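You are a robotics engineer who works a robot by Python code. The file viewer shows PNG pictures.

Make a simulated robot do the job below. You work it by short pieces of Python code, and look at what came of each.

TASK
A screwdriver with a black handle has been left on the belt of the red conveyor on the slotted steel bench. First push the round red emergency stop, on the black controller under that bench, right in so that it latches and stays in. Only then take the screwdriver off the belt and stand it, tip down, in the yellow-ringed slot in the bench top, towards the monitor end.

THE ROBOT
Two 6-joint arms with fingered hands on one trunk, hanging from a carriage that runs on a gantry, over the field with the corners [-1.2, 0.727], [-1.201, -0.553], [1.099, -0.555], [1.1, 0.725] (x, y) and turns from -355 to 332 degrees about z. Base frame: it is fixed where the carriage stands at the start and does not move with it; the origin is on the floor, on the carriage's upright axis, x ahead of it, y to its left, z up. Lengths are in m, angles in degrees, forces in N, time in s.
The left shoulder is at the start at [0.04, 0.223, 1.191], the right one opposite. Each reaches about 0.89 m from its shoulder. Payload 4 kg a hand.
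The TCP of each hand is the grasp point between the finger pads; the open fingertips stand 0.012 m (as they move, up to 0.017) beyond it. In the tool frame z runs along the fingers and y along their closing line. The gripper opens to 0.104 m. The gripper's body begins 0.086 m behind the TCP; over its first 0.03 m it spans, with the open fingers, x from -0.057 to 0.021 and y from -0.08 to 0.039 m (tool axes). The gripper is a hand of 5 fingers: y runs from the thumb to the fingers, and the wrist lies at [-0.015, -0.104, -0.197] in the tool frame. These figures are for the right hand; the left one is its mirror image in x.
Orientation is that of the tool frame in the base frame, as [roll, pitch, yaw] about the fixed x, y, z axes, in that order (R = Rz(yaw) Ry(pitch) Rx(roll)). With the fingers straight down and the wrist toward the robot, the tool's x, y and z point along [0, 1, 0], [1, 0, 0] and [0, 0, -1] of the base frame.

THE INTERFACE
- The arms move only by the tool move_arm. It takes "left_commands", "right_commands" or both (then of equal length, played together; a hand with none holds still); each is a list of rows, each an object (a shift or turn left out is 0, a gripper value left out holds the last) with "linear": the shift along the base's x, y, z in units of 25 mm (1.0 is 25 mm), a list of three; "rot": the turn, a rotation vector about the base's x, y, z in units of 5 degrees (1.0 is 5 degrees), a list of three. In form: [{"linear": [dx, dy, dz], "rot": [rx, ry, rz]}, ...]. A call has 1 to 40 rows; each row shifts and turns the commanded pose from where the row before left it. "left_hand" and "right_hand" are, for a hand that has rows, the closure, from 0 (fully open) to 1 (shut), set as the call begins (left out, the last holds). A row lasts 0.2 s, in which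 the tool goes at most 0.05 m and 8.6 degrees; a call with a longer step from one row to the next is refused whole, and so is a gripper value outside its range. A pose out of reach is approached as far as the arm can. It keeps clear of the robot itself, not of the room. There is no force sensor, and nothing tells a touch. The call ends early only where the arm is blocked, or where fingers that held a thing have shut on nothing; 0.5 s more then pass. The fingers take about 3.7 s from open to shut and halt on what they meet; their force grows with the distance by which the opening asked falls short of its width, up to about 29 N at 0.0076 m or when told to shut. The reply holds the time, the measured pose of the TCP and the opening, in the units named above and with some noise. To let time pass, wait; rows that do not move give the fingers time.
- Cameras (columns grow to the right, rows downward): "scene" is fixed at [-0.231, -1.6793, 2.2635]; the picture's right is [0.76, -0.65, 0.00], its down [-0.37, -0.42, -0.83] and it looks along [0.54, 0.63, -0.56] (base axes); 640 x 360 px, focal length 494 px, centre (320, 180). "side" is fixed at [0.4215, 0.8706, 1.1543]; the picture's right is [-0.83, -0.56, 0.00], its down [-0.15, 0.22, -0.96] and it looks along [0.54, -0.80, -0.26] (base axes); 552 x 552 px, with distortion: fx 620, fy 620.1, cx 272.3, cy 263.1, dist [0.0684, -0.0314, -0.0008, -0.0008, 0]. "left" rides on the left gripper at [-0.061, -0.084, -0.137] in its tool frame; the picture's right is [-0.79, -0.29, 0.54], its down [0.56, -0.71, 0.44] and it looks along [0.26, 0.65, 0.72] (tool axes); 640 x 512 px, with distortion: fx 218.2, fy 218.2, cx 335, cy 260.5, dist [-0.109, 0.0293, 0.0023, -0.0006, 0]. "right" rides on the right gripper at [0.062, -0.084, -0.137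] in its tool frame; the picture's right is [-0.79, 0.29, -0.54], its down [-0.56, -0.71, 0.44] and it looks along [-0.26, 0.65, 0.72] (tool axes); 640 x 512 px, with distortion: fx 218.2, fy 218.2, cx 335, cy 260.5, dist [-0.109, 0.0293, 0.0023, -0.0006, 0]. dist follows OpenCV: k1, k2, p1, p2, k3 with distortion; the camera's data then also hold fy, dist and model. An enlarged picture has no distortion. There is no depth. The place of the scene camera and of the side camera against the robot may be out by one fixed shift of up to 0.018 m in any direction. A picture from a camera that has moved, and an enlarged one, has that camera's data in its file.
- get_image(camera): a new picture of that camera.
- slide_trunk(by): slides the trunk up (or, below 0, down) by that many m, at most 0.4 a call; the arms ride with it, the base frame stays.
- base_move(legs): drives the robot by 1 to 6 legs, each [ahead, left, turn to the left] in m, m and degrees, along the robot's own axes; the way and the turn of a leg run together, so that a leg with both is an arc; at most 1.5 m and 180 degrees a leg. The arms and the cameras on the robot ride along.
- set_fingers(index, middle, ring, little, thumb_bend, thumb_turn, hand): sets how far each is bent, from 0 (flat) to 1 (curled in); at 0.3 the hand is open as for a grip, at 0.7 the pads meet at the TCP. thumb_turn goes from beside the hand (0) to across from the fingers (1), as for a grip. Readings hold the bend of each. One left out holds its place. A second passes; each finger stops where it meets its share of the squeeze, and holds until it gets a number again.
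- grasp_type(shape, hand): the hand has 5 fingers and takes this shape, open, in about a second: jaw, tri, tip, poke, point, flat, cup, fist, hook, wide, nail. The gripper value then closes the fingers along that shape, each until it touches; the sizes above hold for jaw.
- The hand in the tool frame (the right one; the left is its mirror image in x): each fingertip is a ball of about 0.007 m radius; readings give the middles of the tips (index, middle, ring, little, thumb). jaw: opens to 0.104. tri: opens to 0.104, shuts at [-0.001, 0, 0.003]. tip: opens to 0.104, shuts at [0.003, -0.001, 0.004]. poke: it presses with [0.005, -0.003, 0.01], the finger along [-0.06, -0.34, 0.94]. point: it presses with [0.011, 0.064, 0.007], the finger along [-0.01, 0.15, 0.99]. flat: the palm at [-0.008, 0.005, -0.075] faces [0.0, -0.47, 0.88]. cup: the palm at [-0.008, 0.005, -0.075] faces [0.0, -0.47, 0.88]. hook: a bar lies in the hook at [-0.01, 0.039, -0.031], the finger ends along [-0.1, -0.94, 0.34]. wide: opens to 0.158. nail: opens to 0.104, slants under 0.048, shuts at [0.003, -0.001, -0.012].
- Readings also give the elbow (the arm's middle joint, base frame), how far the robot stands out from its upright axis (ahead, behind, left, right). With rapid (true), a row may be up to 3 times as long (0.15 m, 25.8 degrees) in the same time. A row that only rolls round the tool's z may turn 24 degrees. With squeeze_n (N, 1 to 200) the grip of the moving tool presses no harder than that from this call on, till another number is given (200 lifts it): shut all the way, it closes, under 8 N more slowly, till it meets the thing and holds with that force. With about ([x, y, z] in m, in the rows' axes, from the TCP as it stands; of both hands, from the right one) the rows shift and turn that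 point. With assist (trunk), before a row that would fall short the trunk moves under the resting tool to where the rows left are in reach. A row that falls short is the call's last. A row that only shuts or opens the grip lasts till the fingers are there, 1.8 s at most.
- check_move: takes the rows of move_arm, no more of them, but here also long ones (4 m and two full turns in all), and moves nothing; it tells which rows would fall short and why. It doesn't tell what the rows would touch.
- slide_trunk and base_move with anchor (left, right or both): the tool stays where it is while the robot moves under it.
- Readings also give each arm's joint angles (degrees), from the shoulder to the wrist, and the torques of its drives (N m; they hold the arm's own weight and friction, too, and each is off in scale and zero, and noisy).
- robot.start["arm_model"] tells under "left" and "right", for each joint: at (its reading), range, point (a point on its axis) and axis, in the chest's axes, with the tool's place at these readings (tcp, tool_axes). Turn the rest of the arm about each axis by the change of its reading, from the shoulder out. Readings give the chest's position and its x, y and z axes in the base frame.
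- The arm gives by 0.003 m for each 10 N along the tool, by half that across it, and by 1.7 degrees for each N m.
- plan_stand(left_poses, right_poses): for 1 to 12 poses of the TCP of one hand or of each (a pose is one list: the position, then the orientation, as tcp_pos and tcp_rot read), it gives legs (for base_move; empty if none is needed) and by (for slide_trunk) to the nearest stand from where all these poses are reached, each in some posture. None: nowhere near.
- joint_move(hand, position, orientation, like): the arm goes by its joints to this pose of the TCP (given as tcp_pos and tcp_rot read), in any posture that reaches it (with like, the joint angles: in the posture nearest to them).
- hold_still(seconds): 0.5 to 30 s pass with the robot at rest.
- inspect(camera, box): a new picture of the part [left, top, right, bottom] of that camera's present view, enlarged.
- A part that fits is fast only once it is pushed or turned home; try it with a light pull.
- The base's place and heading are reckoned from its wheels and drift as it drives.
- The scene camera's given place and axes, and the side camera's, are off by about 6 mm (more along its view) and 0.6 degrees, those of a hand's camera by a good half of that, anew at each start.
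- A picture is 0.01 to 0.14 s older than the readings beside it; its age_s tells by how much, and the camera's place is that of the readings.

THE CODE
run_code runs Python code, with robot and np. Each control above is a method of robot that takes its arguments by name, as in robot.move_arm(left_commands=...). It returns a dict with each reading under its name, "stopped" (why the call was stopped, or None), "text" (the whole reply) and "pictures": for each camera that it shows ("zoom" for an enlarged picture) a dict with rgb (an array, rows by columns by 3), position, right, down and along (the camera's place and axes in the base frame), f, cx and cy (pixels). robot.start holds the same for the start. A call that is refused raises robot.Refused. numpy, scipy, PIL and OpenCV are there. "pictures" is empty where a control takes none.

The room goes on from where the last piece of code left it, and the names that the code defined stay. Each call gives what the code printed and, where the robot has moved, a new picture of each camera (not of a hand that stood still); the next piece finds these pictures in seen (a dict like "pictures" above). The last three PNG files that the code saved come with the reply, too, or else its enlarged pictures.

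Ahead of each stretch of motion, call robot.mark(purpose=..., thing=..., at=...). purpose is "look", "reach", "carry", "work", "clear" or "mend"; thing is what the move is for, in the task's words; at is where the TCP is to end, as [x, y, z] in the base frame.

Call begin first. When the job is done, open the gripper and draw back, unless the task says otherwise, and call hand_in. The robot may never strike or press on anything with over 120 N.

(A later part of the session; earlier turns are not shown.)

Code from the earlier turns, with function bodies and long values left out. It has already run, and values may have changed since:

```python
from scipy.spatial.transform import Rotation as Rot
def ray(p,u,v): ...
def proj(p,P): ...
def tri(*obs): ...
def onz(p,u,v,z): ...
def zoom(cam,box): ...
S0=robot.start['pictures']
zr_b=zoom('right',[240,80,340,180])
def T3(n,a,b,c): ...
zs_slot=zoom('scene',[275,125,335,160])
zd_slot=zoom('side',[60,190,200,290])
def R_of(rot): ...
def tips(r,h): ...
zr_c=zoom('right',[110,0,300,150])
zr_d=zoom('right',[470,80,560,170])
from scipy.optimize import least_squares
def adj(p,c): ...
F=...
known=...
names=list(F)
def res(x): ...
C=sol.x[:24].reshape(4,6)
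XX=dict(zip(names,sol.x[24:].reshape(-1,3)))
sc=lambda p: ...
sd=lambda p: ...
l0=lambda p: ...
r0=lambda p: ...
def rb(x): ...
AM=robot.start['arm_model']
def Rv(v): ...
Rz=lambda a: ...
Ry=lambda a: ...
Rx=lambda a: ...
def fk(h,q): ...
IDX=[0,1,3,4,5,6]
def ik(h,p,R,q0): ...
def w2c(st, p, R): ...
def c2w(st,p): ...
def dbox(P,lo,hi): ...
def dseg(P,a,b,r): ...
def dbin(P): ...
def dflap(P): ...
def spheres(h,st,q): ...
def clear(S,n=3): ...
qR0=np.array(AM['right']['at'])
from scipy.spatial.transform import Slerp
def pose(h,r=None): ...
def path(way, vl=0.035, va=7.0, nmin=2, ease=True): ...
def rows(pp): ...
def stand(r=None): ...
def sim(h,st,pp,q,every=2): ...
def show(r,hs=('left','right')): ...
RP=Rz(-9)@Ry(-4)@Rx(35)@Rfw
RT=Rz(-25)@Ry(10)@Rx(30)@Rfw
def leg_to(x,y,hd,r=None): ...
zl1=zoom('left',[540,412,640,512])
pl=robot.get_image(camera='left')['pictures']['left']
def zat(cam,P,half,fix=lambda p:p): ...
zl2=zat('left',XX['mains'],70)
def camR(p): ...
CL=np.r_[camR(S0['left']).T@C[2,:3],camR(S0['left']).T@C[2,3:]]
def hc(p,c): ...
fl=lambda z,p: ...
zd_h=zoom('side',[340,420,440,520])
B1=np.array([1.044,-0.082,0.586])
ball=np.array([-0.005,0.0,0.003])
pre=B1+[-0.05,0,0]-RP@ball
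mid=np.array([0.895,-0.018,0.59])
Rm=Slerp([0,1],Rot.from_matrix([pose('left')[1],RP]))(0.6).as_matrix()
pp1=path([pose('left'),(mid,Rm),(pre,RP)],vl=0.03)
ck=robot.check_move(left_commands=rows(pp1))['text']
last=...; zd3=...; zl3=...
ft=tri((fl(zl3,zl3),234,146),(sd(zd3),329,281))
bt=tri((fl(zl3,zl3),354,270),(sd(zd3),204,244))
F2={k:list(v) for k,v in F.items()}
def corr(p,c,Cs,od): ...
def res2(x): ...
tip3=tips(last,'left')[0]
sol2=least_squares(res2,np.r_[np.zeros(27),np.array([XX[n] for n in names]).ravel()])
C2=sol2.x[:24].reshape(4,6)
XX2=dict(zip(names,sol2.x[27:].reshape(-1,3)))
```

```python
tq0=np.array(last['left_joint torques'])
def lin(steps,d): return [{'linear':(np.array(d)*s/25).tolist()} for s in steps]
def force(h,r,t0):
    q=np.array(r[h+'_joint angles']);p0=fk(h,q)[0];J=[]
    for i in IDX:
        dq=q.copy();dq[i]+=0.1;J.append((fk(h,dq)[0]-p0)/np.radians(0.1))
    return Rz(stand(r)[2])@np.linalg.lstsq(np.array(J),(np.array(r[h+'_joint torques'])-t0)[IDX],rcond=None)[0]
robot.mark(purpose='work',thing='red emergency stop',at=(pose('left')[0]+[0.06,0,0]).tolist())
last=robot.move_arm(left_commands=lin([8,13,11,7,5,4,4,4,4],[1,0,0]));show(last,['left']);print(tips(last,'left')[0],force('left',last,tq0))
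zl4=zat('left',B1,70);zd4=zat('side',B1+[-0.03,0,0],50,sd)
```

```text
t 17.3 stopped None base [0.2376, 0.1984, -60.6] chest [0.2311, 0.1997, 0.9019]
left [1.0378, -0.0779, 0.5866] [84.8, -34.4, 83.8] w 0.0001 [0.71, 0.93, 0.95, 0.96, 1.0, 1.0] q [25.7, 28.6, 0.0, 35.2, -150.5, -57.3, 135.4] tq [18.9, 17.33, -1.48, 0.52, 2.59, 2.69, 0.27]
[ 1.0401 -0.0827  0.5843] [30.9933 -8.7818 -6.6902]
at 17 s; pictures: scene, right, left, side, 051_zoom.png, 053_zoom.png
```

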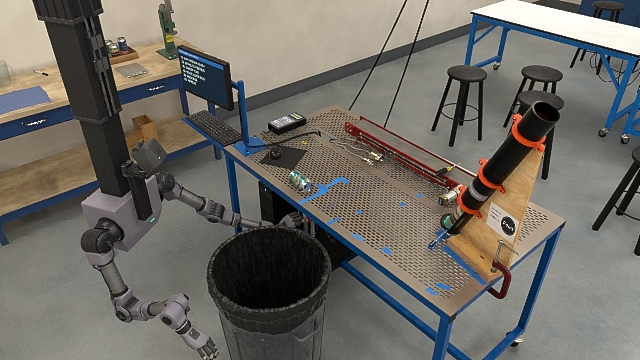

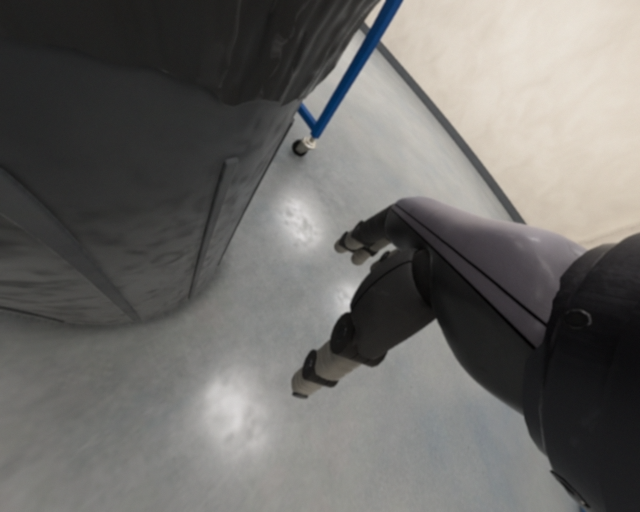

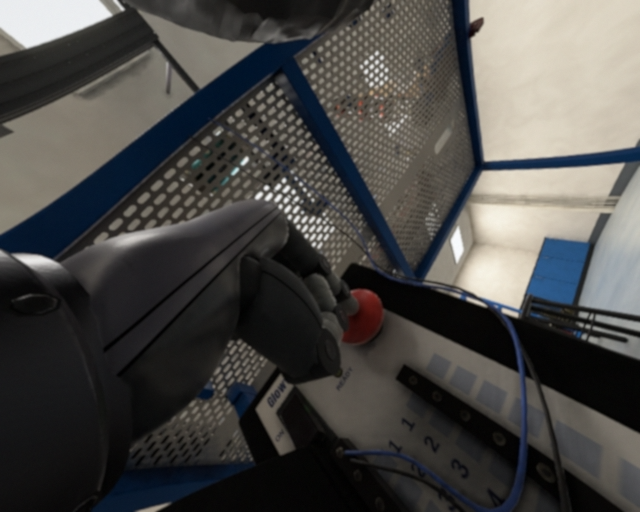

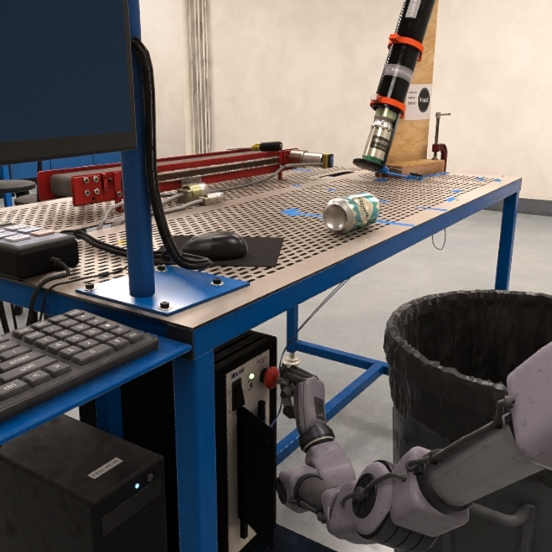

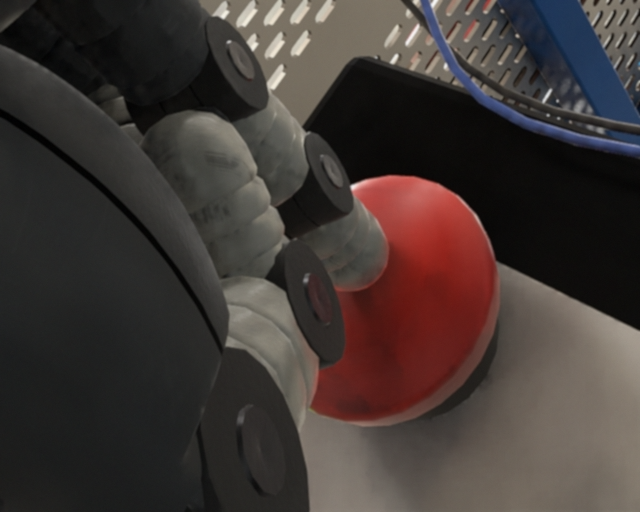

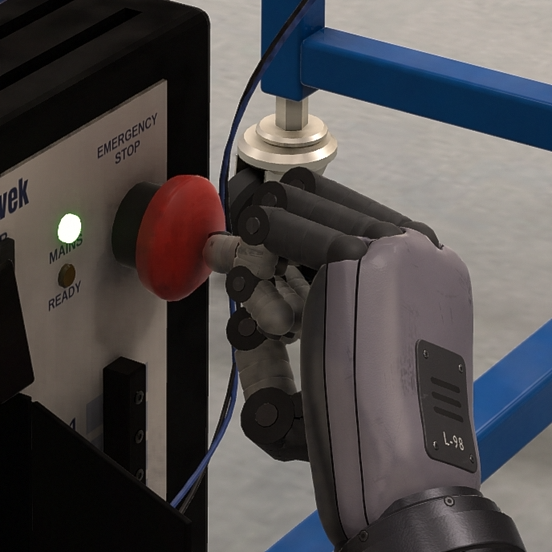

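```python
robot.mark(purpose='clear',thing='red emergency stop',at=pre.tolist())
last=robot.move_arm(left_commands=lin([6,12,18,16,8],[-1,0,0]));show(last,['left'])
zd5=zat('side',B1+[-0.03,0,0],50,sd)
zs_sd2=zoom('scene',[425,150,475,185]); zd_sd2=zoom('side',[215,110,295,190])
```

```text
t 18.7 stopped None base [0.2377, 0.1984, -60.6] chest [0.237, 0.1982, 0.9024]
left [0.9919, -0.0782, 0.5865] [85.3, -34.6, 83.9] w 0.0001 [0.71, 0.93, 0.95, 0.96, 1.0, 1.0] q [15.4, 26.5, 0.0, 51.7, -142.3, -53.1, 125.1] tq [16.53, 11.13, -1.97, 4.71, 0.59, -1.08, 0.36]
at 19 s; pictures: scene, right, left, side, 057_zoom.png, 058_zoom.png, 059_zoom.png
```

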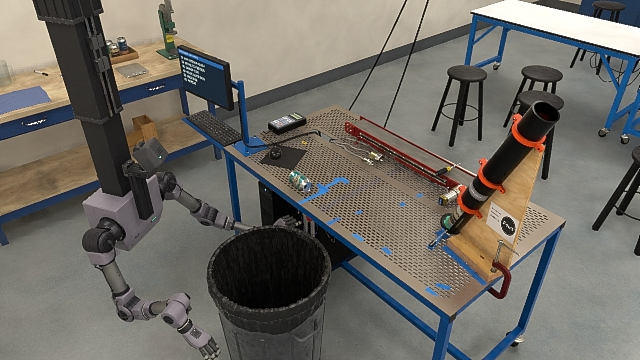

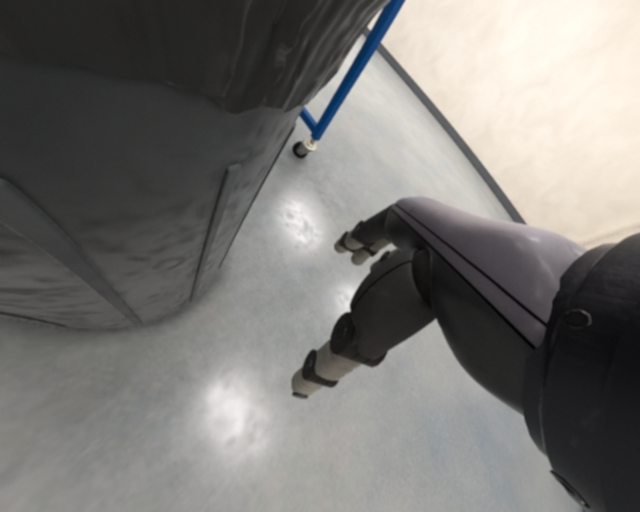

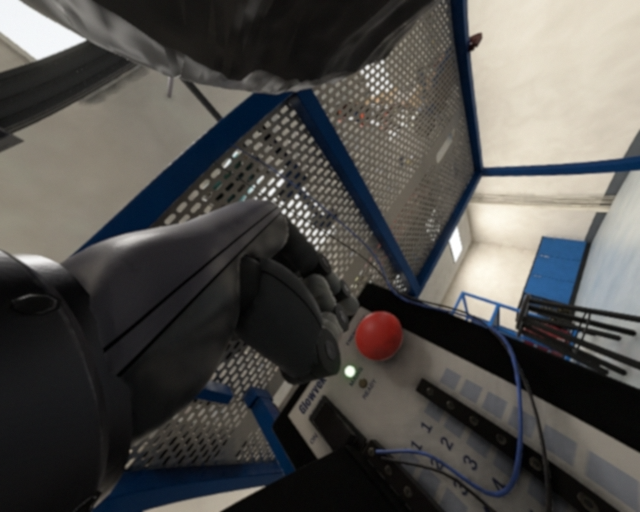

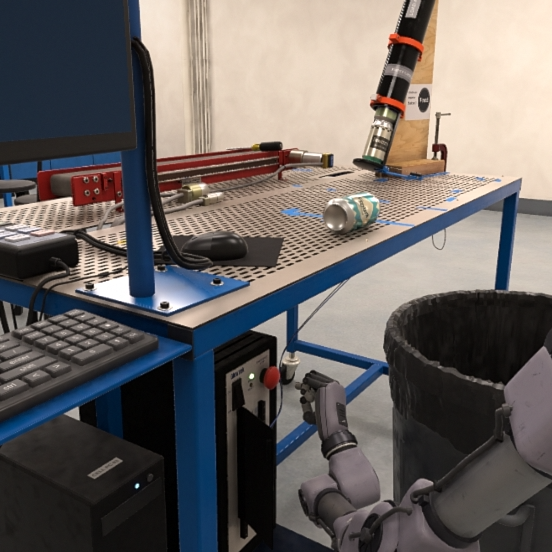

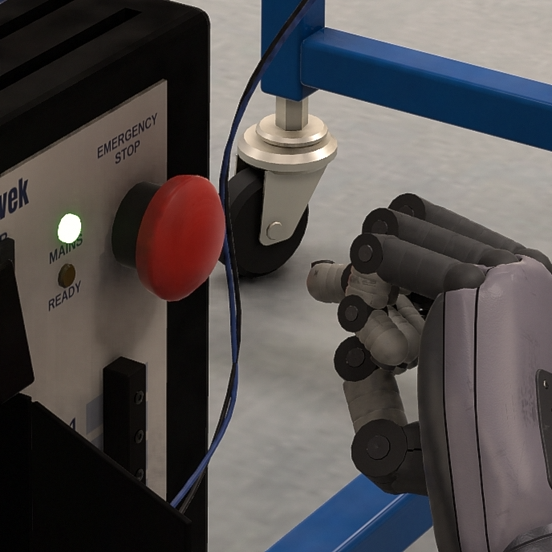

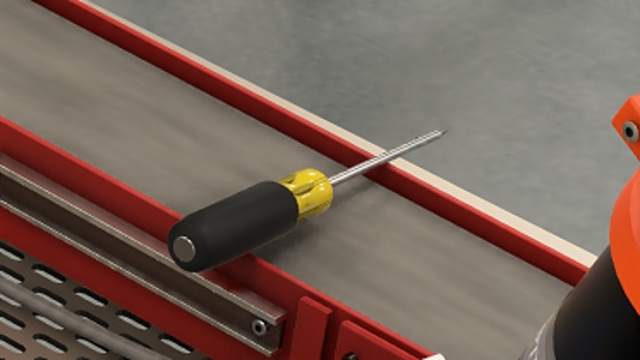

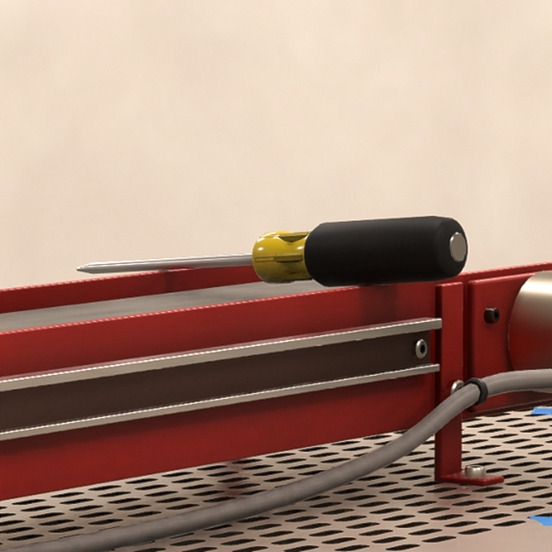

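```python
sc=lambda p:adj(p,C2[0]); sd=lambda p:adj(p,C2[1])
butt=tri((sc(zs_sd2),183,249),(sd(zd_sd2),458,246));tip=tri((sc(zs_sd2),447,130),(sd(zd_sd2),77,269));print(butt,tip)
butt=butt[0];tip=tip[0];ax=(tip-butt)/np.linalg.norm(tip-butt);print(ax,np.linalg.norm(tip-butt))
for s_ in(0.01,0.04,0.075,0.08,0.085,0.105,0.11,0.115): print(s_,proj(sd(zd_sd2),butt+ax*s_),proj(sc(zs_sd2),butt+ax*s_))
Z=sd(zd_sd2);k=((butt+ax*.05-Z['position'])@Z['along'])/Z['f'];print('mm/px',k*1000,'handle d',66*k,'collar',50*k,'shaft',12*k)
print('rail near top', [onz(sc(zs_sd2),u,v,0.976) for u,v in[(0,117),(300,285)]],'far',[onz(sc(zs_sd2),u,v,0.976) for u,v in[(70,0),(580,268)]])
print([proj(Z,p) for p in[(1.425,-0.5,0.976),(1.425,-0.65,0.976),(1.54,-0.55,0.976)]])
slot=tri((sc(zs_slot),314,182),(sd(zd_slot),250,283));print(slot)
zb=slot[0][2]
print([onz(sc(zs_slot),u,v,zb) for u,v in[(302,176),(327,188),(319,179),(309,186)]])
zs_sl2=zoom('scene',[295,136,317,149])
```

```text
(array([ 1.3827, -0.6112,  0.9971]), [0.0002, 0.0002]) (array([ 1.5798, -0.612 ,  0.978 ]), [0.0004, 0.0004])
[ 0.9953 -0.004  -0.0965] 0.1980248974245411
0.01 [437.1116 246.9324] [196.4968 243.153 ]
0.04 [376.6375 250.5273] [238.0052 224.5052]
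0.075 [307.5341 254.6351] [285.6317 203.1089]
0.08 [297.7868 255.2145] [292.3664 200.0833]
0.085 [288.0703 255.7921] [299.084  197.0654]
0.105 [249.5082 258.0845] [325.7851 185.0698]
0.11 [239.9431 258.6531] [332.4183 182.0898]
0.115 [230.4078 259.2199] [339.0349 179.1173]
mm/px 0.4128123893804554 handle d 0.027245617699110054 collar 0.020640619469022767 shaft 0.004953748672565464
rail near top [array([ 1.433 , -0.4672,  0.976 ]), array([ 1.427 , -0.6451,  0.976 ])] far [array([ 1.5407, -0.4202,  0.976 ]), array([ 1.5337, -0.7181,  0.976 ])]
[array([211.915, 314.392]), array([423.3311, 285.5088]), array([ 59.9499, 288.9256])]
(array([1.2152, 0.1424, 0.8913]), [0.0006, 0.0006])
[array([1.2135, 0.1507, 0.8913]), array([1.2157, 0.1323, 0.8913]), array([1.2184, 0.1424, 0.8913]), array([1.2097, 0.1401, 0.8913])]
at 19 s; pictures: 061_zoom.png
```

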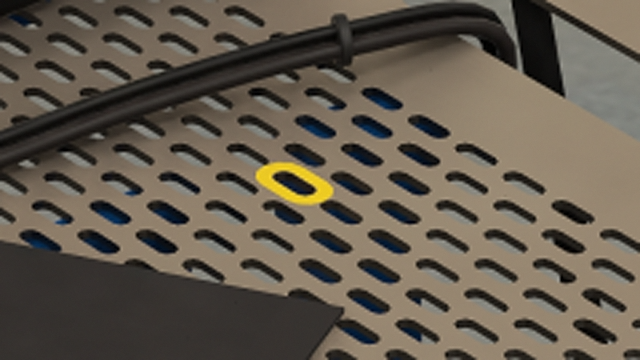

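```python
SLOT=slot[0].copy()
def grasp_R(ax,al):
    y=np.cross([0,0,1],ax);y/=np.linalg.norm(y);x0=-ax;z0=np.cross(x0,y)
    a=np.radians(al);z=np.cos(a)*z0+np.sin(a)*ax;return np.array([np.cross(y,z),y,z]).T
def place_R(al,psi):
    a=np.radians(al);z=np.array([np.cos(a),0,-np.sin(a)]);y=np.array([0,-1,0.]);return Rz(psi)@np.array([np.cross(y,z),y,z]).T
AL=25;SG=0.033
RG=grasp_R(ax,AL);pG=butt+ax*SG
print(RG,pG)
import itertools,time
t0=time.time();out=[]
qLt=np.array([-37.2,34.3,0,107.1,-119.2,-51.2,116.3])
rg=np.array(AM['right']['range'])
def marg(q): return min(np.minimum(q-rg[:,0],rg[:,1]-q)[IDX])
for hd,x,y,z in itertools.product((20,35,50),(0.72,0.8,0.88),(-0.35,-0.25,-0.15),(1.42,1.5)):
    st=(x,y,hd,z)
    q1,e1=ik('right',*w2c(st,pG,RG),qR0)
    if e1>0.003: continue
    cl=clear(spheres('left',st,qLt),1)[0]
    for psi in(80,105):
        RPl=place_R(AL,psi)
        q2,e2=ik('right',*w2c(st,SLOT+[0,0,0.102-SG],RPl),[20,-10,0,60,-80,-30,0])
        if e2<0.003: out.append((round(min(marg(q1),marg(q2))),st,psi,q1.round(0),q2.round(0),cl))
for o in sorted(out,key=lambda o:-o[0])[:25]: print(o)
print(time.time()-t0)
```

```text
[[-0.9428  0.0041  0.3332]
 [ 0.0038  1.     -0.0014]
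 [-0.3332 -0.     -0.9428]] [ 1.4155 -0.6113  0.9939]
(18, (0.72, -0.25, 50, 1.5), 105, array([-23.,  59.,   0.,  20., -31.,  68.,  30.]), array([ 12.,  -5.,   0.,  67.,  50., -15.,  16.]), (0.24, 'monitor', 22))
(11, (0.8, -0.15, 35, 1.5), 105, array([ -15.,   67.,    0.,   41.,  133.,  -65., -133.]), array([ -1., -12.,   0.,  59., -82.,  24., 133.]), (0.006, 'monitor', 22))
(8, (0.72, -0.25, 35, 1.5), 105, array([   6.,   59.,    0.,   46.,  106.,  -64., -116.]), array([ 29., -15.,   0.,  20., -48.,  22., 100.]), (0.122, 'monitor', 28))
(4, (0.72, -0.25, 35, 1.5), 80, array([   6.,   59.,    0.,   46.,  106.,  -64., -116.]), array([ 18., -19.,   0.,  54., 101.,   7., -43.]), (0.122, 'monitor', 28))
(3, (0.8, -0.15, 20, 1.5), 105, array([  24.,   51.,    0.,   37.,   89.,  -77., -125.]), array([  6., -20.,   0.,  46., -91.,  30., 128.]), (-0.044, 'pole', 21))
(3, (0.72, -0.25, 35, 1.42), 80, array([ -14.,   75.,    0.,   63.,  126.,  -55., -109.]), array([  11.,  -17.,    0.,   70.,  161.,   12., -103.]), (0.122, 'monitor', 28))
(3, (0.72, -0.25, 35, 1.42), 105, array([ -14.,   75.,    0.,   63.,  126.,  -55., -109.]), array([ 17., -20.,   0.,  70.,  32., -29.,  19.]), (0.122, 'monitor', 28))
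(3, (0.8, -0.25, 35, 1.5), 105, array([ -32.,   74.,    0.,   70.,  141.,  -42., -122.]), array([ 13., -20.,   0.,  40., -63.,  18., 108.]), (0.048, 'pole', 28))
(2, (0.8, -0.15, 20, 1.42), 105, array([   9.,   62.,    0.,   61.,  102.,  -74., -109.]), array([   0.,  -21.,    0.,   69., -120.,   36.,  159.]), (-0.044, 'pole', 21))
(0, (0.72, -0.35, 35, 1.42), 105, array([-13.,  72.,   0.,  82., 109., -46., -87.]), array([ 44., -23.,   0.,   9., -31.,  14.,  85.]), (0.139, 'bench', 27))
(0, (0.72, -0.35, 50, 1.5), 105, array([ -42.,   78.,    0.,   62.,  164.,  -38., -130.]), array([ 33.,  -5.,   0.,  35.,  96., -10., -30.]), (0.265, 'bench', 27))
2.226440906524658
at 19 s; pictures: none, as the robot has not moved
```

```python
def trace(h,st,pp,q):
    Q=[];cl=[];E=0
    for p,R in pp:
        q,e=ik(h,*w2c(st,p,R),q);Q.append(q);E=max(E,e);cl.append([c for c in clear(spheres(h,st,q),4) if c[1]!='conv'][0])
    Q=np.array(Q);print('   end',q.round(0),'err',round(E,3),'marg',round(min(marg(a) for a in Q)),'min|q6|',np.abs(Q[:,5]).min().round(0),'travel',np.abs(np.diff(Q,axis=0)).sum().round(0),min(cl));return q
def wpose(h,st,q):
    p,R,_=fk(h,q);return c2w(st,p),Rz(st[2])@R
for st2,st3,psi in[((0.86,-0.42,10,1.5),(0.66,-0.05,25,1.5),100),((0.84,-0.42,20,1.5),(0.64,-0.05,20,1.5),95),((0.86,-0.40,5,1.48),(0.68,-0.08,30,1.48),105),((0.84,-0.42,15,1.48),(0.64,-0.03,15,1.48),90)]:
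    print(st2,st3,psi,'left',clear(spheres('left',st2,qLt),1),clear(spheres('left',st3,qLt),1))
    w0=wpose('right',st2,qR0);print('   arrive',w0[0],clear(spheres('right',st2,qR0),2))
    q=trace('right',st2,path([w0,(pG-0.06*RG[:,2],RG),(pG,RG),(pG+[0,0,0.1],RG)]),qR0)
    w1=wpose('right',st3,q);print('   carried',w1[0])
    RPl=place_R(AL,psi)
    q=trace('right',st3,path([w1,(SLOT+[0,0,0.2],RPl)]),q)
    q=trace('right',st3,path([(SLOT+[0,0,0.2],RPl),(SLOT+[0,0,0.102-SG],RPl)]),q)
```

```text
(0.86, -0.42, 10, 1.5) (0.66, -0.05, 25, 1.5) 100 left [(0.134, 'can', 15)] [(0.055, 'monitor', 22)]
   arrive [ 1.4219 -0.6235  1.1086] [(0.116, 'conv', 28), (0.144, 'motor', 28)]
   end [ 12.  21.   0. 107.  53. -88. -72.] err 0.0 marg 27 min|q6| 78.0 travel 253.0 (0.062, 'motor', 25)
   carried [ 1.2461 -0.091   1.0939]
   end [  8.  -9.   0.  95.  39. -48.  24.] err 0.0 marg 14 min|q6| 48.0 travel 212.0 (0.149, 'can', 10)
   end [ 13.  -4.   0.  67.  66. -34.  -4.] err 0.0 marg 14 min|q6| 34.0 travel 107.0 (0.025, 'bench', 24)
(0.84, -0.42, 20, 1.5) (0.64, -0.05, 20, 1.5) 95 left [(0.14, 'can', 27)] [(0.034, 'monitor', 22)]
   arrive [ 1.4287 -0.5229  1.1086] [(0.116, 'conv', 28), (0.184, 'tube', 7)]
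   end [  0.  43.   0. 111.  66. -70. -63.] err 0.0 marg 25 min|q6| 64.0 travel 303.0 (0.032, 'tube', 10)
   carried [ 1.2155 -0.2413  1.0939]
   end [ 12. -15.   0.  88.  34. -46.  23.] err 0.0 marg 8 min|q6| 46.0 travel 242.0 (0.156, 'bench', 24)
   end [ 18.  -8.   0.  59.  65. -30.  -7.] err 0.0 marg 8 min|q6| 30.0 travel 118.0 (0.025, 'bench', 24)
(0.86, -0.4, 5, 1.48) (0.68, -0.08, 30, 1.48) 105 left [(0.124, 'can', 15)] [(0.078, 'monitor', 22)]
   arrive [ 1.402  -0.6517  1.0886] [(0.096, 'conv', 28), (0.112, 'motor', 28)]
   end [ 19.  16.   0. 104.  52. -95. -76.] err 0.0 marg 20 min|q6| 82.0 travel 242.0 (0.064, 'motor', 25)
   carried [ 1.2728 -0.0367  1.0939]
   end [  7.  -7.   0. 100.  39. -51.  27.] err 0.0 marg 16 min|q6| 51.0 travel 220.0 (0.126, 'can', 7)
   end [  9.  -3.   0.  75.  61. -36.   3.] err 0.0 marg 16 min|q6| 36.0 travel 94.0 (0.025, 'bench', 24)
(0.84, -0.42, 15, 1.48) (0.64, -0.03, 15, 1.48) 90 left [(0.115, 'can', 15)] [(-0.006, 'monitor', 22)]
   arrive [ 1.4175 -0.5738  1.0886] [(0.096, 'conv', 28), (0.15, 'motor', 24)]
   end [ 10.  32.   0. 109.  61. -83. -66.] err 0.0 marg 28 min|q6| 75.0 travel 266.0 (0.048, 'tube', 10)
   carried [ 1.2155 -0.2213  1.0939]
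   end [ 11. -21.   0.  91.  28. -47.  24.] err 0.0 marg 2 min|q6| 47.0 travel 238.0 (0.147, 'can', 10)
   end [ 16. -13.   0.  64.  54. -30.   0.] err 0.0 marg 2 min|q6| 30.0 travel 105.0 (0.025, 'bench', 24)
at 19 s; pictures: none, as the robot has not moved
```

```python
def arc(st,lg,t):
    th=np.radians(lg[2]*t);d=np.array(lg[:2])*t
    if abs(th)>1e-6: d=np.array([[np.sin(th),-(1-np.cos(th))],[1-np.cos(th),np.sin(th)]])/th@d
    d=Rz(st[2])@[*d,0];return (st[0]+d[0],st[1]+d[1],st[2]+lg[2]*t,st[3])
ST2=(0.84,-0.385,6,1.48);ST3=(0.66,-0.08,32,1.48)
pT2=np.array([0.78,0.06,0.59])
ppb=path([pose('left'),(mid,Rm),(pT2,RT)],vl=0.035)
qLt=sim('left',stand(),ppb,last['left_joint angles'],2)
lg=leg_to(*ST2[:3]);print(lg)
s1=(*stand()[:3],1.48)
for z in(1.0,1.1,1.2,1.3): print(z,clear(spheres('left',(*s1[:3],z),qLt),1))
for t in np.linspace(0,1,11):
    st=arc(s1,lg,t);print(np.round(st,2),clear(spheres('left',st,qLt),1),clear(spheres('right',st,qR0),2))
```

```text
0 [ 0.992 -0.078  0.586] [  15.   27.    0.   52. -142.  -54.  125.] 0.0 [(0.056, 'bin', 27), (0.064, 'flap', 17)]
2 [ 0.963 -0.061  0.588] [   7.   28.    0.   63. -136.  -50.  122.] 0.0 [(0.054, 'bin', 27), (0.069, 'flap', 25)]
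4 [ 0.911 -0.028  0.59 ] [  -6.   30.    0.   78. -128.  -48.  117.] 0.0 [(0.062, 'bin', 27), (0.082, 'flap', 24)]
6 [0.859 0.006 0.59 ] [ -18.   32.    0.   91. -122.  -48.  115.] 0.0 [(0.083, 'bin', 20), (0.105, 'flap', 28)]
8 [0.808 0.04  0.59 ] [ -29.   34.    0.  101. -119.  -50.  116.] 0.0 [(0.1, 'bin', 22), (0.148, 'flap', 28)]
10 [0.78 0.06 0.59] [ -35.   35.    0.  105. -118.  -51.  117.] 0.0 [(0.11, 'bin', 22), (0.177, 'flap', 28)]
[0.8498324846542121, -0.2563656990802409, 66.6]
1.0 [(0.11, 'bin', 22)]
1.1 [(0.061, 'bench', 24)]
1.2 [(0.06, 'bench', 28)]
1.3 [(0.107, 'bench', 28)]
[  0.24   0.2  -60.6    1.48] [(0.252, 'pole', 24)] [(0.39, 'bin', 28), (0.622, 'bench', 22)]
[  0.26   0.11 -53.94   1.48] [(0.242, 'bench', 27)] [(0.376, 'bin', 28), (0.534, 'bench', 22)]
[  0.3    0.03 -47.28   1.48] [(0.219, 'bench', 27)] [(0.373, 'bin', 28), (0.442, 'bench', 22)]
[  0.34  -0.05 -40.62   1.48] [(0.198, 'bench', 27)] [(0.349, 'bench', 22), (0.373, 'bin', 28)]
[  0.39  -0.12 -33.96   1.48] [(0.182, 'bench', 27)] [(0.264, 'bench', 28), (0.375, 'bin', 28)]
[  0.45  -0.18 -27.3    1.48] [(0.152, 'can', 27)] [(0.198, 'bench', 28), (0.357, 'tube', 20)]
[  0.52  -0.24 -20.64   1.48] [(0.126, 'can', 27)] [(0.186, 'bench', 28), (0.236, 'tube', 21)]
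[  0.59  -0.29 -13.98   1.48] [(0.114, 'can', 27)] [(0.129, 'tube', 21), (0.186, 'bench', 28)]
[ 0.67 -0.33 -7.32  1.48] [(0.116, 'can', 27)] [(0.069, 'tube', 24), (0.151, 'motor', 28)]
[ 0.75 -0.36 -0.66  1.48] [(0.123, 'can', 15)] [(0.105, 'motor', 28), (0.105, 'tube', 24)]
[ 0.84 -0.38  6.    1.48] [(0.127, 'can', 15)] [(0.098, 'conv', 28), (0.125, 'motor', 28)]
at 19 s; pictures: none, as the robot has not moved
```

```python
robot.mark(purpose='clear',thing='red emergency stop',at=pT2.tolist())
last=robot.move_arm(left_commands=rows(ppb));show(last,['left'])
assert last['stopped'] is None and np.linalg.norm(pose('left')[0]-pT2)<0.01
ST2=(0.83,-0.36,6,1.48)
robot.mark(purpose='reach',thing='screwdriver',at=pG.tolist())
last=robot.slide_trunk(by=0.4)
assert last['stopped'] is None
last=robot.slide_trunk(by=0.18);show(last)
assert last['stopped'] is None and last['chest position'][2]>1.47
last=robot.base_move(legs=[leg_to(*ST2[:3])]);show(last)
```

```text
t 21.2 stopped None base [0.2377, 0.1984, -60.6] chest [0.2371, 0.1981, 0.9024]
left [0.7804, 0.0609, 0.5895] [101.1, -30.0, 59.5] w 0.0001 [0.71, 0.93, 0.95, 0.96, 1.0, 1.0] q [-35.2, 35.3, 0.0, 105.2, -118.5, -51.0, 116.6] tq [2.45, 8.09, -1.86, 5.02, 0.2, -1.09, 0.37]
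t 29.3 stopped None base [0.2377, 0.1984, -60.6] chest [0.2361, 0.1978, 1.4815]
left [0.7812, 0.0609, 1.1692] [101.1, -30.0, 59.4] w 0.0001 [0.71, 0.93, 0.95, 0.96, 1.0, 1.0] q [-35.1, 35.3, 0.0, 104.9, -118.7, -51.1, 116.9] tq [1.97, 9.05, -1.65, 5.19, 0.37, -0.92, 0.35]
right [0.2351, -0.3979, 1.0885] [-180.0, 0.1, 29.7] w 0.1036 [0.3, 0.3, 0.3, 0.3, 0.3, 0.98] q [10.5, 5.9, 0.0, 110.8, 5.4, -84.2, 2.1] tq [10.39, 1.44, 0.04, 9.09, -0.66, 0.38, 0.03]
t 34.0 stopped None base [0.8261, -0.3627, 5.8] chest [0.8235, -0.3582, 1.4815]
left [1.1721, 0.0798, 1.1701] [101.3, -29.9, 125.0] w 0.0001 [0.71, 0.93, 0.95, 0.96, 1.0, 1.0] q [-35.2, 35.4, 0.0, 105.1, -118.5, -50.9, 116.8] tq [2.55, 8.42, -1.68, 5.08, 0.27, -1.0, 0.35]
right [1.3674, -0.605, 1.0909] [180.0, 0.0, 95.5] w 0.1036 [0.3, 0.3, 0.3, 0.3, 0.3, 0.98] q [10.6, 6.0, 0.0, 110.9, 5.3, -84.4, 2.1] tq [10.04, 1.85, 0.13, 8.62, -0.7, 0.58, -0.02]
at 34 s; pictures: scene, right, left, side
```

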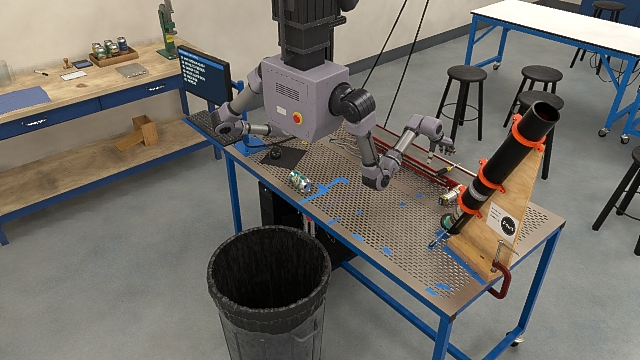

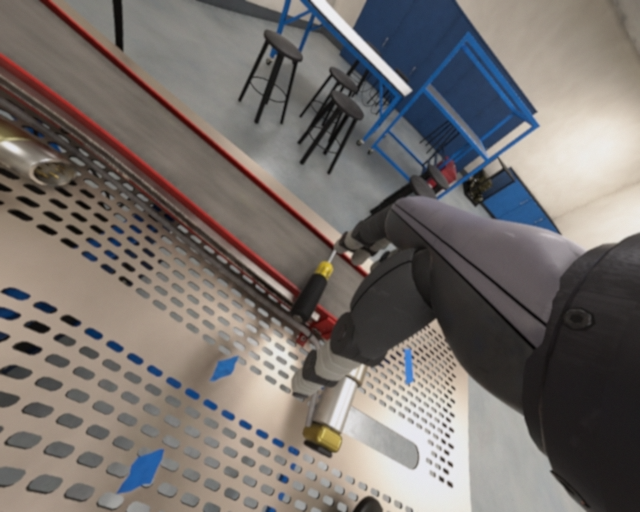

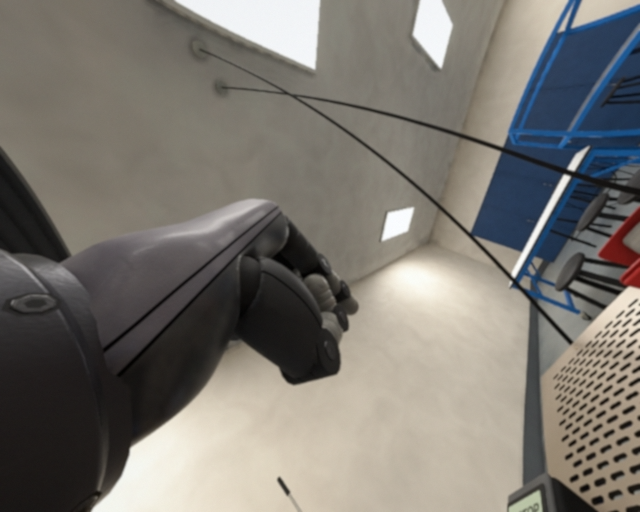

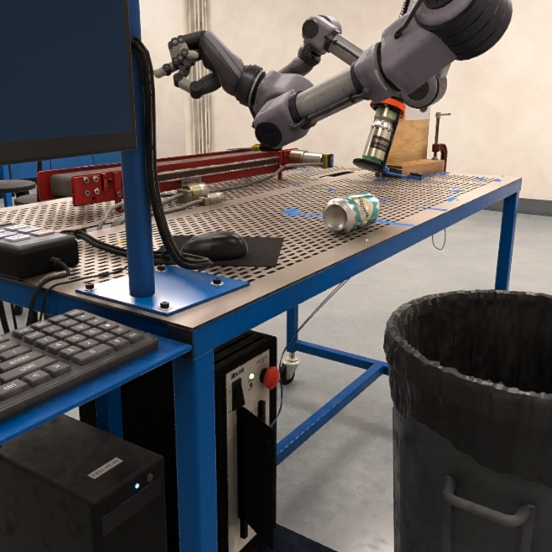

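```python
fr=lambda p:hc(p,C2[3])
zr5=zat('right',butt+ax*0.07,65);r5=last
zs5=zat('scene',pG+[0,0,0.04],45,sc)
print([proj(fr(zr5),butt+ax*s_) for s_ in(0,0.076,0.102,0.198)],[proj(fr(zr5),t) for t in tips(last,'right')])
print([proj(sc(zs5),t) for t in tips(last,'right')])
Z0=-0.004;SG=0.031
pG=butt+ax*SG-RG@[0,0,Z0]
preG=pG-0.055*RG[:,2]
ppg=path([pose('right'),(preG,RG)])
q=sim('right',stand(),ppg,last['right_joint angles'],3)
print(robot.check_move(right_commands=rows(ppg))['text'])
```

```text
[array([223.9775, 442.7508]), array([338.7908, 231.3973]), array([368.949 , 175.8808]), array([454.9234,  17.6154])] [array([434.026 ,  88.3923]), array([508.7764, 149.8101]), array([601.655 , 199.6346]), array([749.6054, 242.3716]), array([251.804 , 753.2604])]
[array([315.5277,  89.0791]), array([342.2118, 102.205 ]), array([372.1349, 108.6958]), array([406.4   , 100.8318]), array([225.4618, 165.1879])]
0 [ 1.367 -0.605  1.091] [ 10.   5.   0. 112.   5. -85.   2.] 0.0 [(0.106, 'conv', 28), (0.135, 'motor', 24)]
3 [ 1.372 -0.606  1.083] [  9.   9.   0. 111.  14. -81.  -9.] 0.0 [(0.098, 'conv', 28), (0.132, 'motor', 24)]
6 [ 1.379 -0.607  1.072] [  9.  15.   0. 109.  28. -78. -27.] 0.0 [(0.085, 'conv', 28), (0.125, 'motor', 28)]
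9 [ 1.385 -0.609  1.061] [ 11.  19.   0. 105.  42. -78. -48.] 0.0 [(0.072, 'conv', 28), (0.109, 'tube', 12)]
12 [ 1.392 -0.61   1.05 ] [ 14.  21.   0.  98.  52. -82. -69.] 0.0 [(0.059, 'conv', 28), (0.095, 'tube', 12)]
15 [ 1.397 -0.611  1.042] [ 18.  21.   0.  93.  56. -87. -84.] 0.0 [(0.05, 'conv', 28), (0.093, 'tube', 12)]
every row is in reach
right fingertips at the last pose, as now bent (base frame): [[1.388, -0.555, 1.035], [1.408, -0.554, 1.041], [1.426, -0.554, 1.051], [1.443, -0.558, 1.076], [1.397, -0.672, 1.039]]
at 34 s; pictures: scene, side, 068_zoom.png, 070_zoom.png
```

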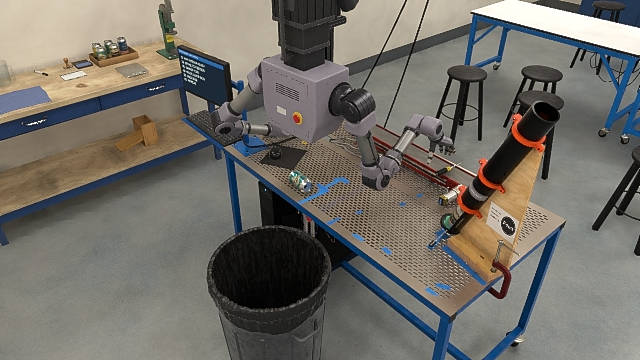

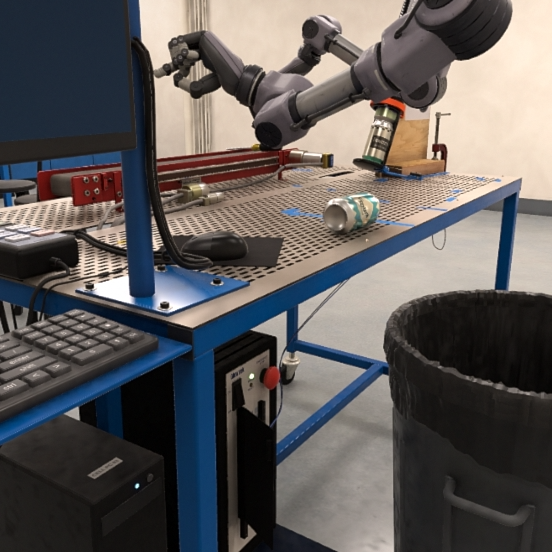

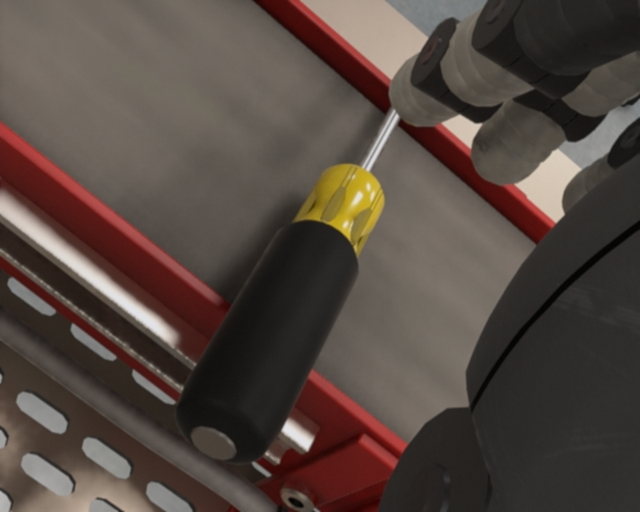

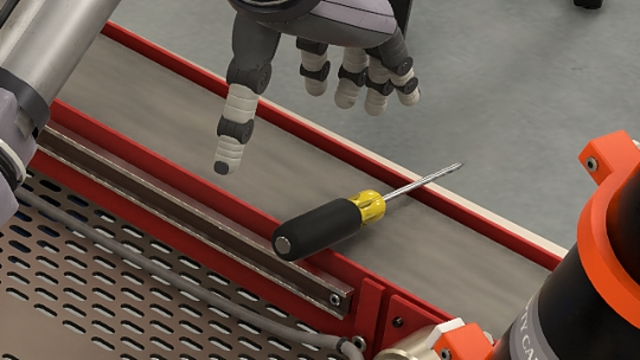

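```python
robot.mark(purpose='reach',thing='screwdriver',at=pG.tolist())
last=robot.grasp_type(shape='tri',hand='right')
last=robot.move_arm(right_commands=rows(path([pose('right'),(preG,RG)])),right_hand=0.45);show(last,['right']);print(last['right_fingertips'])
zr6=zat('right',butt+ax*0.03+[0,0,0.02],75);r6=last
zs6=zat('scene',pG+[0,0,0.03],40,sc)
print([proj(fr(zr6),butt+ax*s_) for s_ in(0,0.076,0.102,0.198)],[proj(fr(zr6),t) for t in tips(last,'right')])
print([proj(sc(zs6),t) for t in tips(last,'right')])
```

```text
t 38.4 stopped None base [0.8265, -0.3628, 5.8] chest [0.8235, -0.3582, 1.4816]
right [1.396, -0.6116, 1.0414] [180.0, 19.7, 179.9] w 0.0564 [0.48, 0.48, 0.95, 0.96, 0.49, 1.0] q [18.5, 20.9, 0.0, 91.7, 55.9, -87.0, -85.1] tq [11.53, 4.47, 0.21, 8.4, -0.23, 0.19, 0.01]
[[0.0093, 0.0347, 0.0039], [-0.0099, 0.0352, 0.0039], [-0.0255, -0.0069, -0.0548], [-0.0423, -0.0086, -0.0618], [0.0004, -0.0355, 0.0025]]
[array([187.6191, 166.7992]), array([366.2992, 342.5483]), array([413.6771, 389.149 ]), array([549.7701, 523.0096])] [array([388.1539,  30.738 ]), array([457.7737,  77.121 ]), array([710.6678, 202.6483]), array([830.4183, 257.8675]), array([311.6187, 366.9329])]
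[array([244.6183, 150.1807]), array([265.6146, 129.2457]), array([334.3871,  71.6721]), array([355.2031,  45.9001]), array([353.7136, 190.5581])]
at 38 s; pictures: scene, right, side, 076_zoom.png, 078_zoom.png
```

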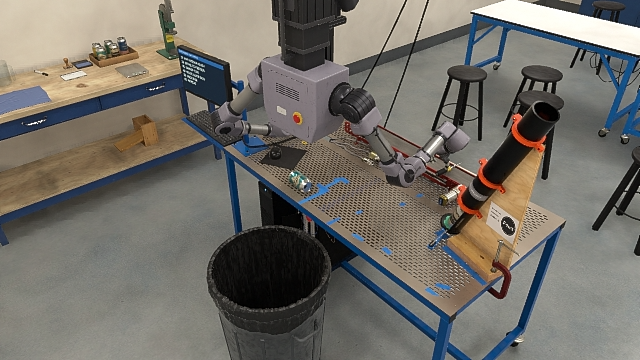

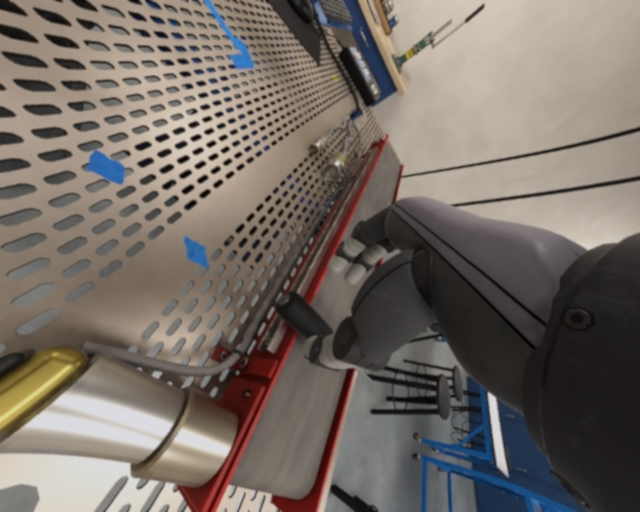

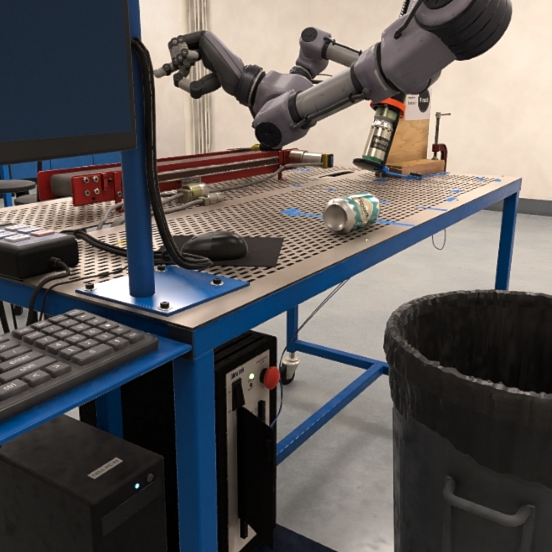

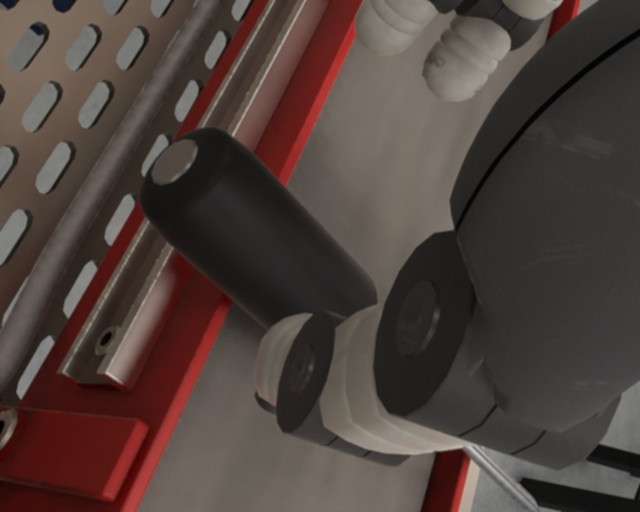

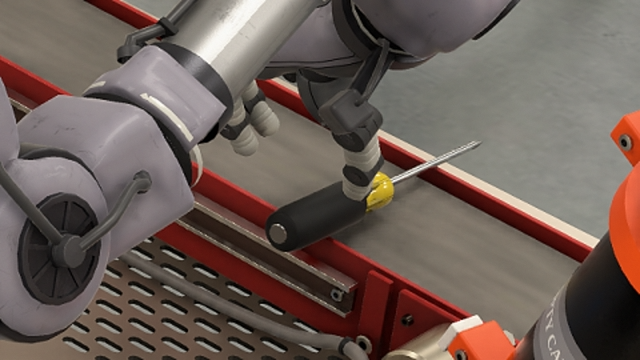

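```python
print(tri((fr(zr5),213,442),(fr(zr6),174,161)),tri((zr5,213,442),(zr6,174,161)),butt)
print(tri((fr(zr5),298,499),(fr(zr6),107,340)),XX2['railbolt'])
# refit right camera mount + base offset
ob=[(zr5,213,442,butt),(zr6,174,161,butt),(zr5,298,499,XX2['railbolt']),(zr6,107,340,XX2['railbolt'])]
ob0=[(zr_b,299,201,XX2['mains']),(zr_c,197,155,XX2['led']),(zr_d,328,200,butt)]
ft5=tips(r5,'right');ft6=tips(r6,'right')
obf=[(zr5,423,93,ft5[0]),(zr5,504,152,ft5[1]),(zr6,384,27,ft6[0]),(zr6,451,74,ft6[1])]
def rr(x):
    r=[]
    for p,u,v,P in ob:
        o,d=ray(hc(p,x[:6]),u,v);r+=list(np.cross(d,P+x[6:9]-o)/0.0007)
    for p,u,v,P in ob0:
        o,d=ray(hc(p,x[:6]),u,v);r+=list(np.cross(d,P-o)/0.004)
    for p,u,v,P in obf:
        o,d=ray(hc(p,x[:6]),u,v);r+=list(np.cross(d,P-o)/0.001)
    return np.r_[r,x[:3]/0.003,x[3:6]/np.radians(0.35),x[6:9]/0.005]
s3=least_squares(rr,np.zeros(9));print(s3.x[:3],np.degrees(s3.x[3:6]),s3.x[6:],s3.cost)
```

```text
(array([ 1.3825, -0.6097,  0.9927]), [0.0007, 0.0007]) (array([ 1.3822, -0.6091,  0.9964]), [0.0019, 0.0019]) [ 1.3827 -0.6112  0.9971]
(array([ 1.3943, -0.6421,  0.9766]), [0.0025, 0.0025]) [ 1.416  -0.6347  0.9514]
[0.0023 0.0041 0.0068] [ 0.6863 -0.6527  0.1077] [-0.0092 -0.0025  0.0136] 209.64434893355855
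at 38 s; pictures: none, as the robot has not moved
```

```python
ob=[(zr5,213,442,butt),(zr6,174,161,butt),(zr6,107,340,XX2['railbolt'])]
s3=least_squares(rr,np.zeros(9));print(s3.x[:3],np.degrees(s3.x[3:6]),s3.x[6:],s3.cost)
CR2=s3.x[:6].copy();fr=lambda p:hc(p,CR2)
print(tri((fr(zr5),213,442),(fr(zr6),174,161)))
off=s3.x[6:]
for z in(zr5,zr6): print([proj(fr(z),butt+off+ax*s_).round(0) for s_ in(0,0.076,0.102,0.12,0.14,0.16,0.18,0.198)])
# near rail top edge in both views
for zz in(0.972,0.976,0.98): print(zz,[onz(fr(zr5),u,v,zz)[:2] for u,v in[(0,124),(400,440)]],[onz(fr(zr6),u,v,zz)[:2] for u,v in[(355,38),(140,510)]])
```

```text
[ 0.0007  0.0014 -0.0015] [-0.1831 -0.2602 -0.0968] [-0.0007  0.0005 -0.0021] 2.6337112153096496
(array([ 1.382 , -0.6107,  0.9948]), [0.0003, 0.0003])
[array([212., 443.]), array([328., 234.]), array([359., 178.]), array([378., 144.]), array([398., 108.]), array([416.,  76.]), array([432.,  46.]), array([446.,  21.])]
[array([176., 161.]), array([354., 336.]), array([401., 382.]), array([431., 411.]), array([461., 441.]), array([489., 469.]), array([515., 494.]), array([537., 516.])]
0.972 [array([ 1.4299, -0.5218]), array([ 1.4269, -0.6647])] [array([ 1.4315, -0.5243]), array([ 1.4283, -0.6657])]
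0.976 [array([ 1.4274, -0.5223]), array([ 1.4245, -0.663 ])] [array([ 1.4284, -0.5282]), array([ 1.4253, -0.6664])]
0.98 [array([ 1.425 , -0.5227]), array([ 1.4221, -0.6612])] [array([ 1.4253, -0.532 ]), array([ 1.4222, -0.6671])]
at 38 s; pictures: none, as the robot has not moved
```

```python
b2=butt+off;Z0=-0.003
pG=b2+ax*SG-RG@[0,0,Z0];print(pG,[(pG+RG@t).round(4) for t in([0.008,0.02,0.004],[-0.01,0.02,0.004],[0,-0.02,0.003])])
robot.mark(purpose='reach',thing='screwdriver',at=pG.tolist())
last=robot.move_arm(right_commands=rows(path([pose('right'),(pG,RG)],vl=0.014)));show(last,['right'])
zr7=zat('right',pG,75)
if np.linalg.norm(pose('right')[0]-pG)<0.004 and last['stopped'] is None:
    last=robot.move_arm(right_commands=[{}],right_hand=1.0,squeeze_n=22);show(last,['right']);print(last['right_fingertips'])
    zr8=zat('right',pG,75);zs8=zat('scene',pG+[0.04,0,0.0],40,sc)
```

```text
[ 1.4138 -0.6108  0.9892] [array([ 1.4077, -0.5908,  0.9827]), array([ 1.4247, -0.5909,  0.9887]), array([ 1.4147, -0.6308,  0.9863])]
t 40.0 stopped None base [0.8265, -0.3628, 5.8] chest [0.8236, -0.3583, 1.4816]
right [1.4135, -0.6113, 0.99] [180.0, 19.6, 179.8] w 0.0564 [0.48, 0.48, 0.95, 0.96, 0.49, 1.0] q [21.6, 17.7, 0.0, 78.6, 53.4, -81.7, -93.7] tq [12.53, 3.57, 0.02, 8.68, -0.13, 0.13, 0.01]
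t 42.3 stopped None base [0.8265, -0.3628, 5.8] chest [0.8235, -0.3583, 1.4816]
right [1.4134, -0.6113, 0.9896] [180.0, 19.6, 179.8] w 0.0165 [0.67, 0.65, 0.98, 0.99, 0.61, 1.0] q [21.6, 17.6, 0.0, 78.6, 53.4, -81.6, -93.8] tq [12.57, 4.1, 0.11, 8.5, -0.02, 0.21, 0.04]
[[0.007, 0.0121, 0.0039], [-0.0103, 0.015, 0.0021], [-0.0261, -0.0073, -0.0602], [-0.0421, -0.0095, -0.0663], [0.0, -0.0186, 0.0028]]
at 42 s; pictures: scene, right, side, 082_zoom.png, 085_zoom.png, 087_zoom.png
```

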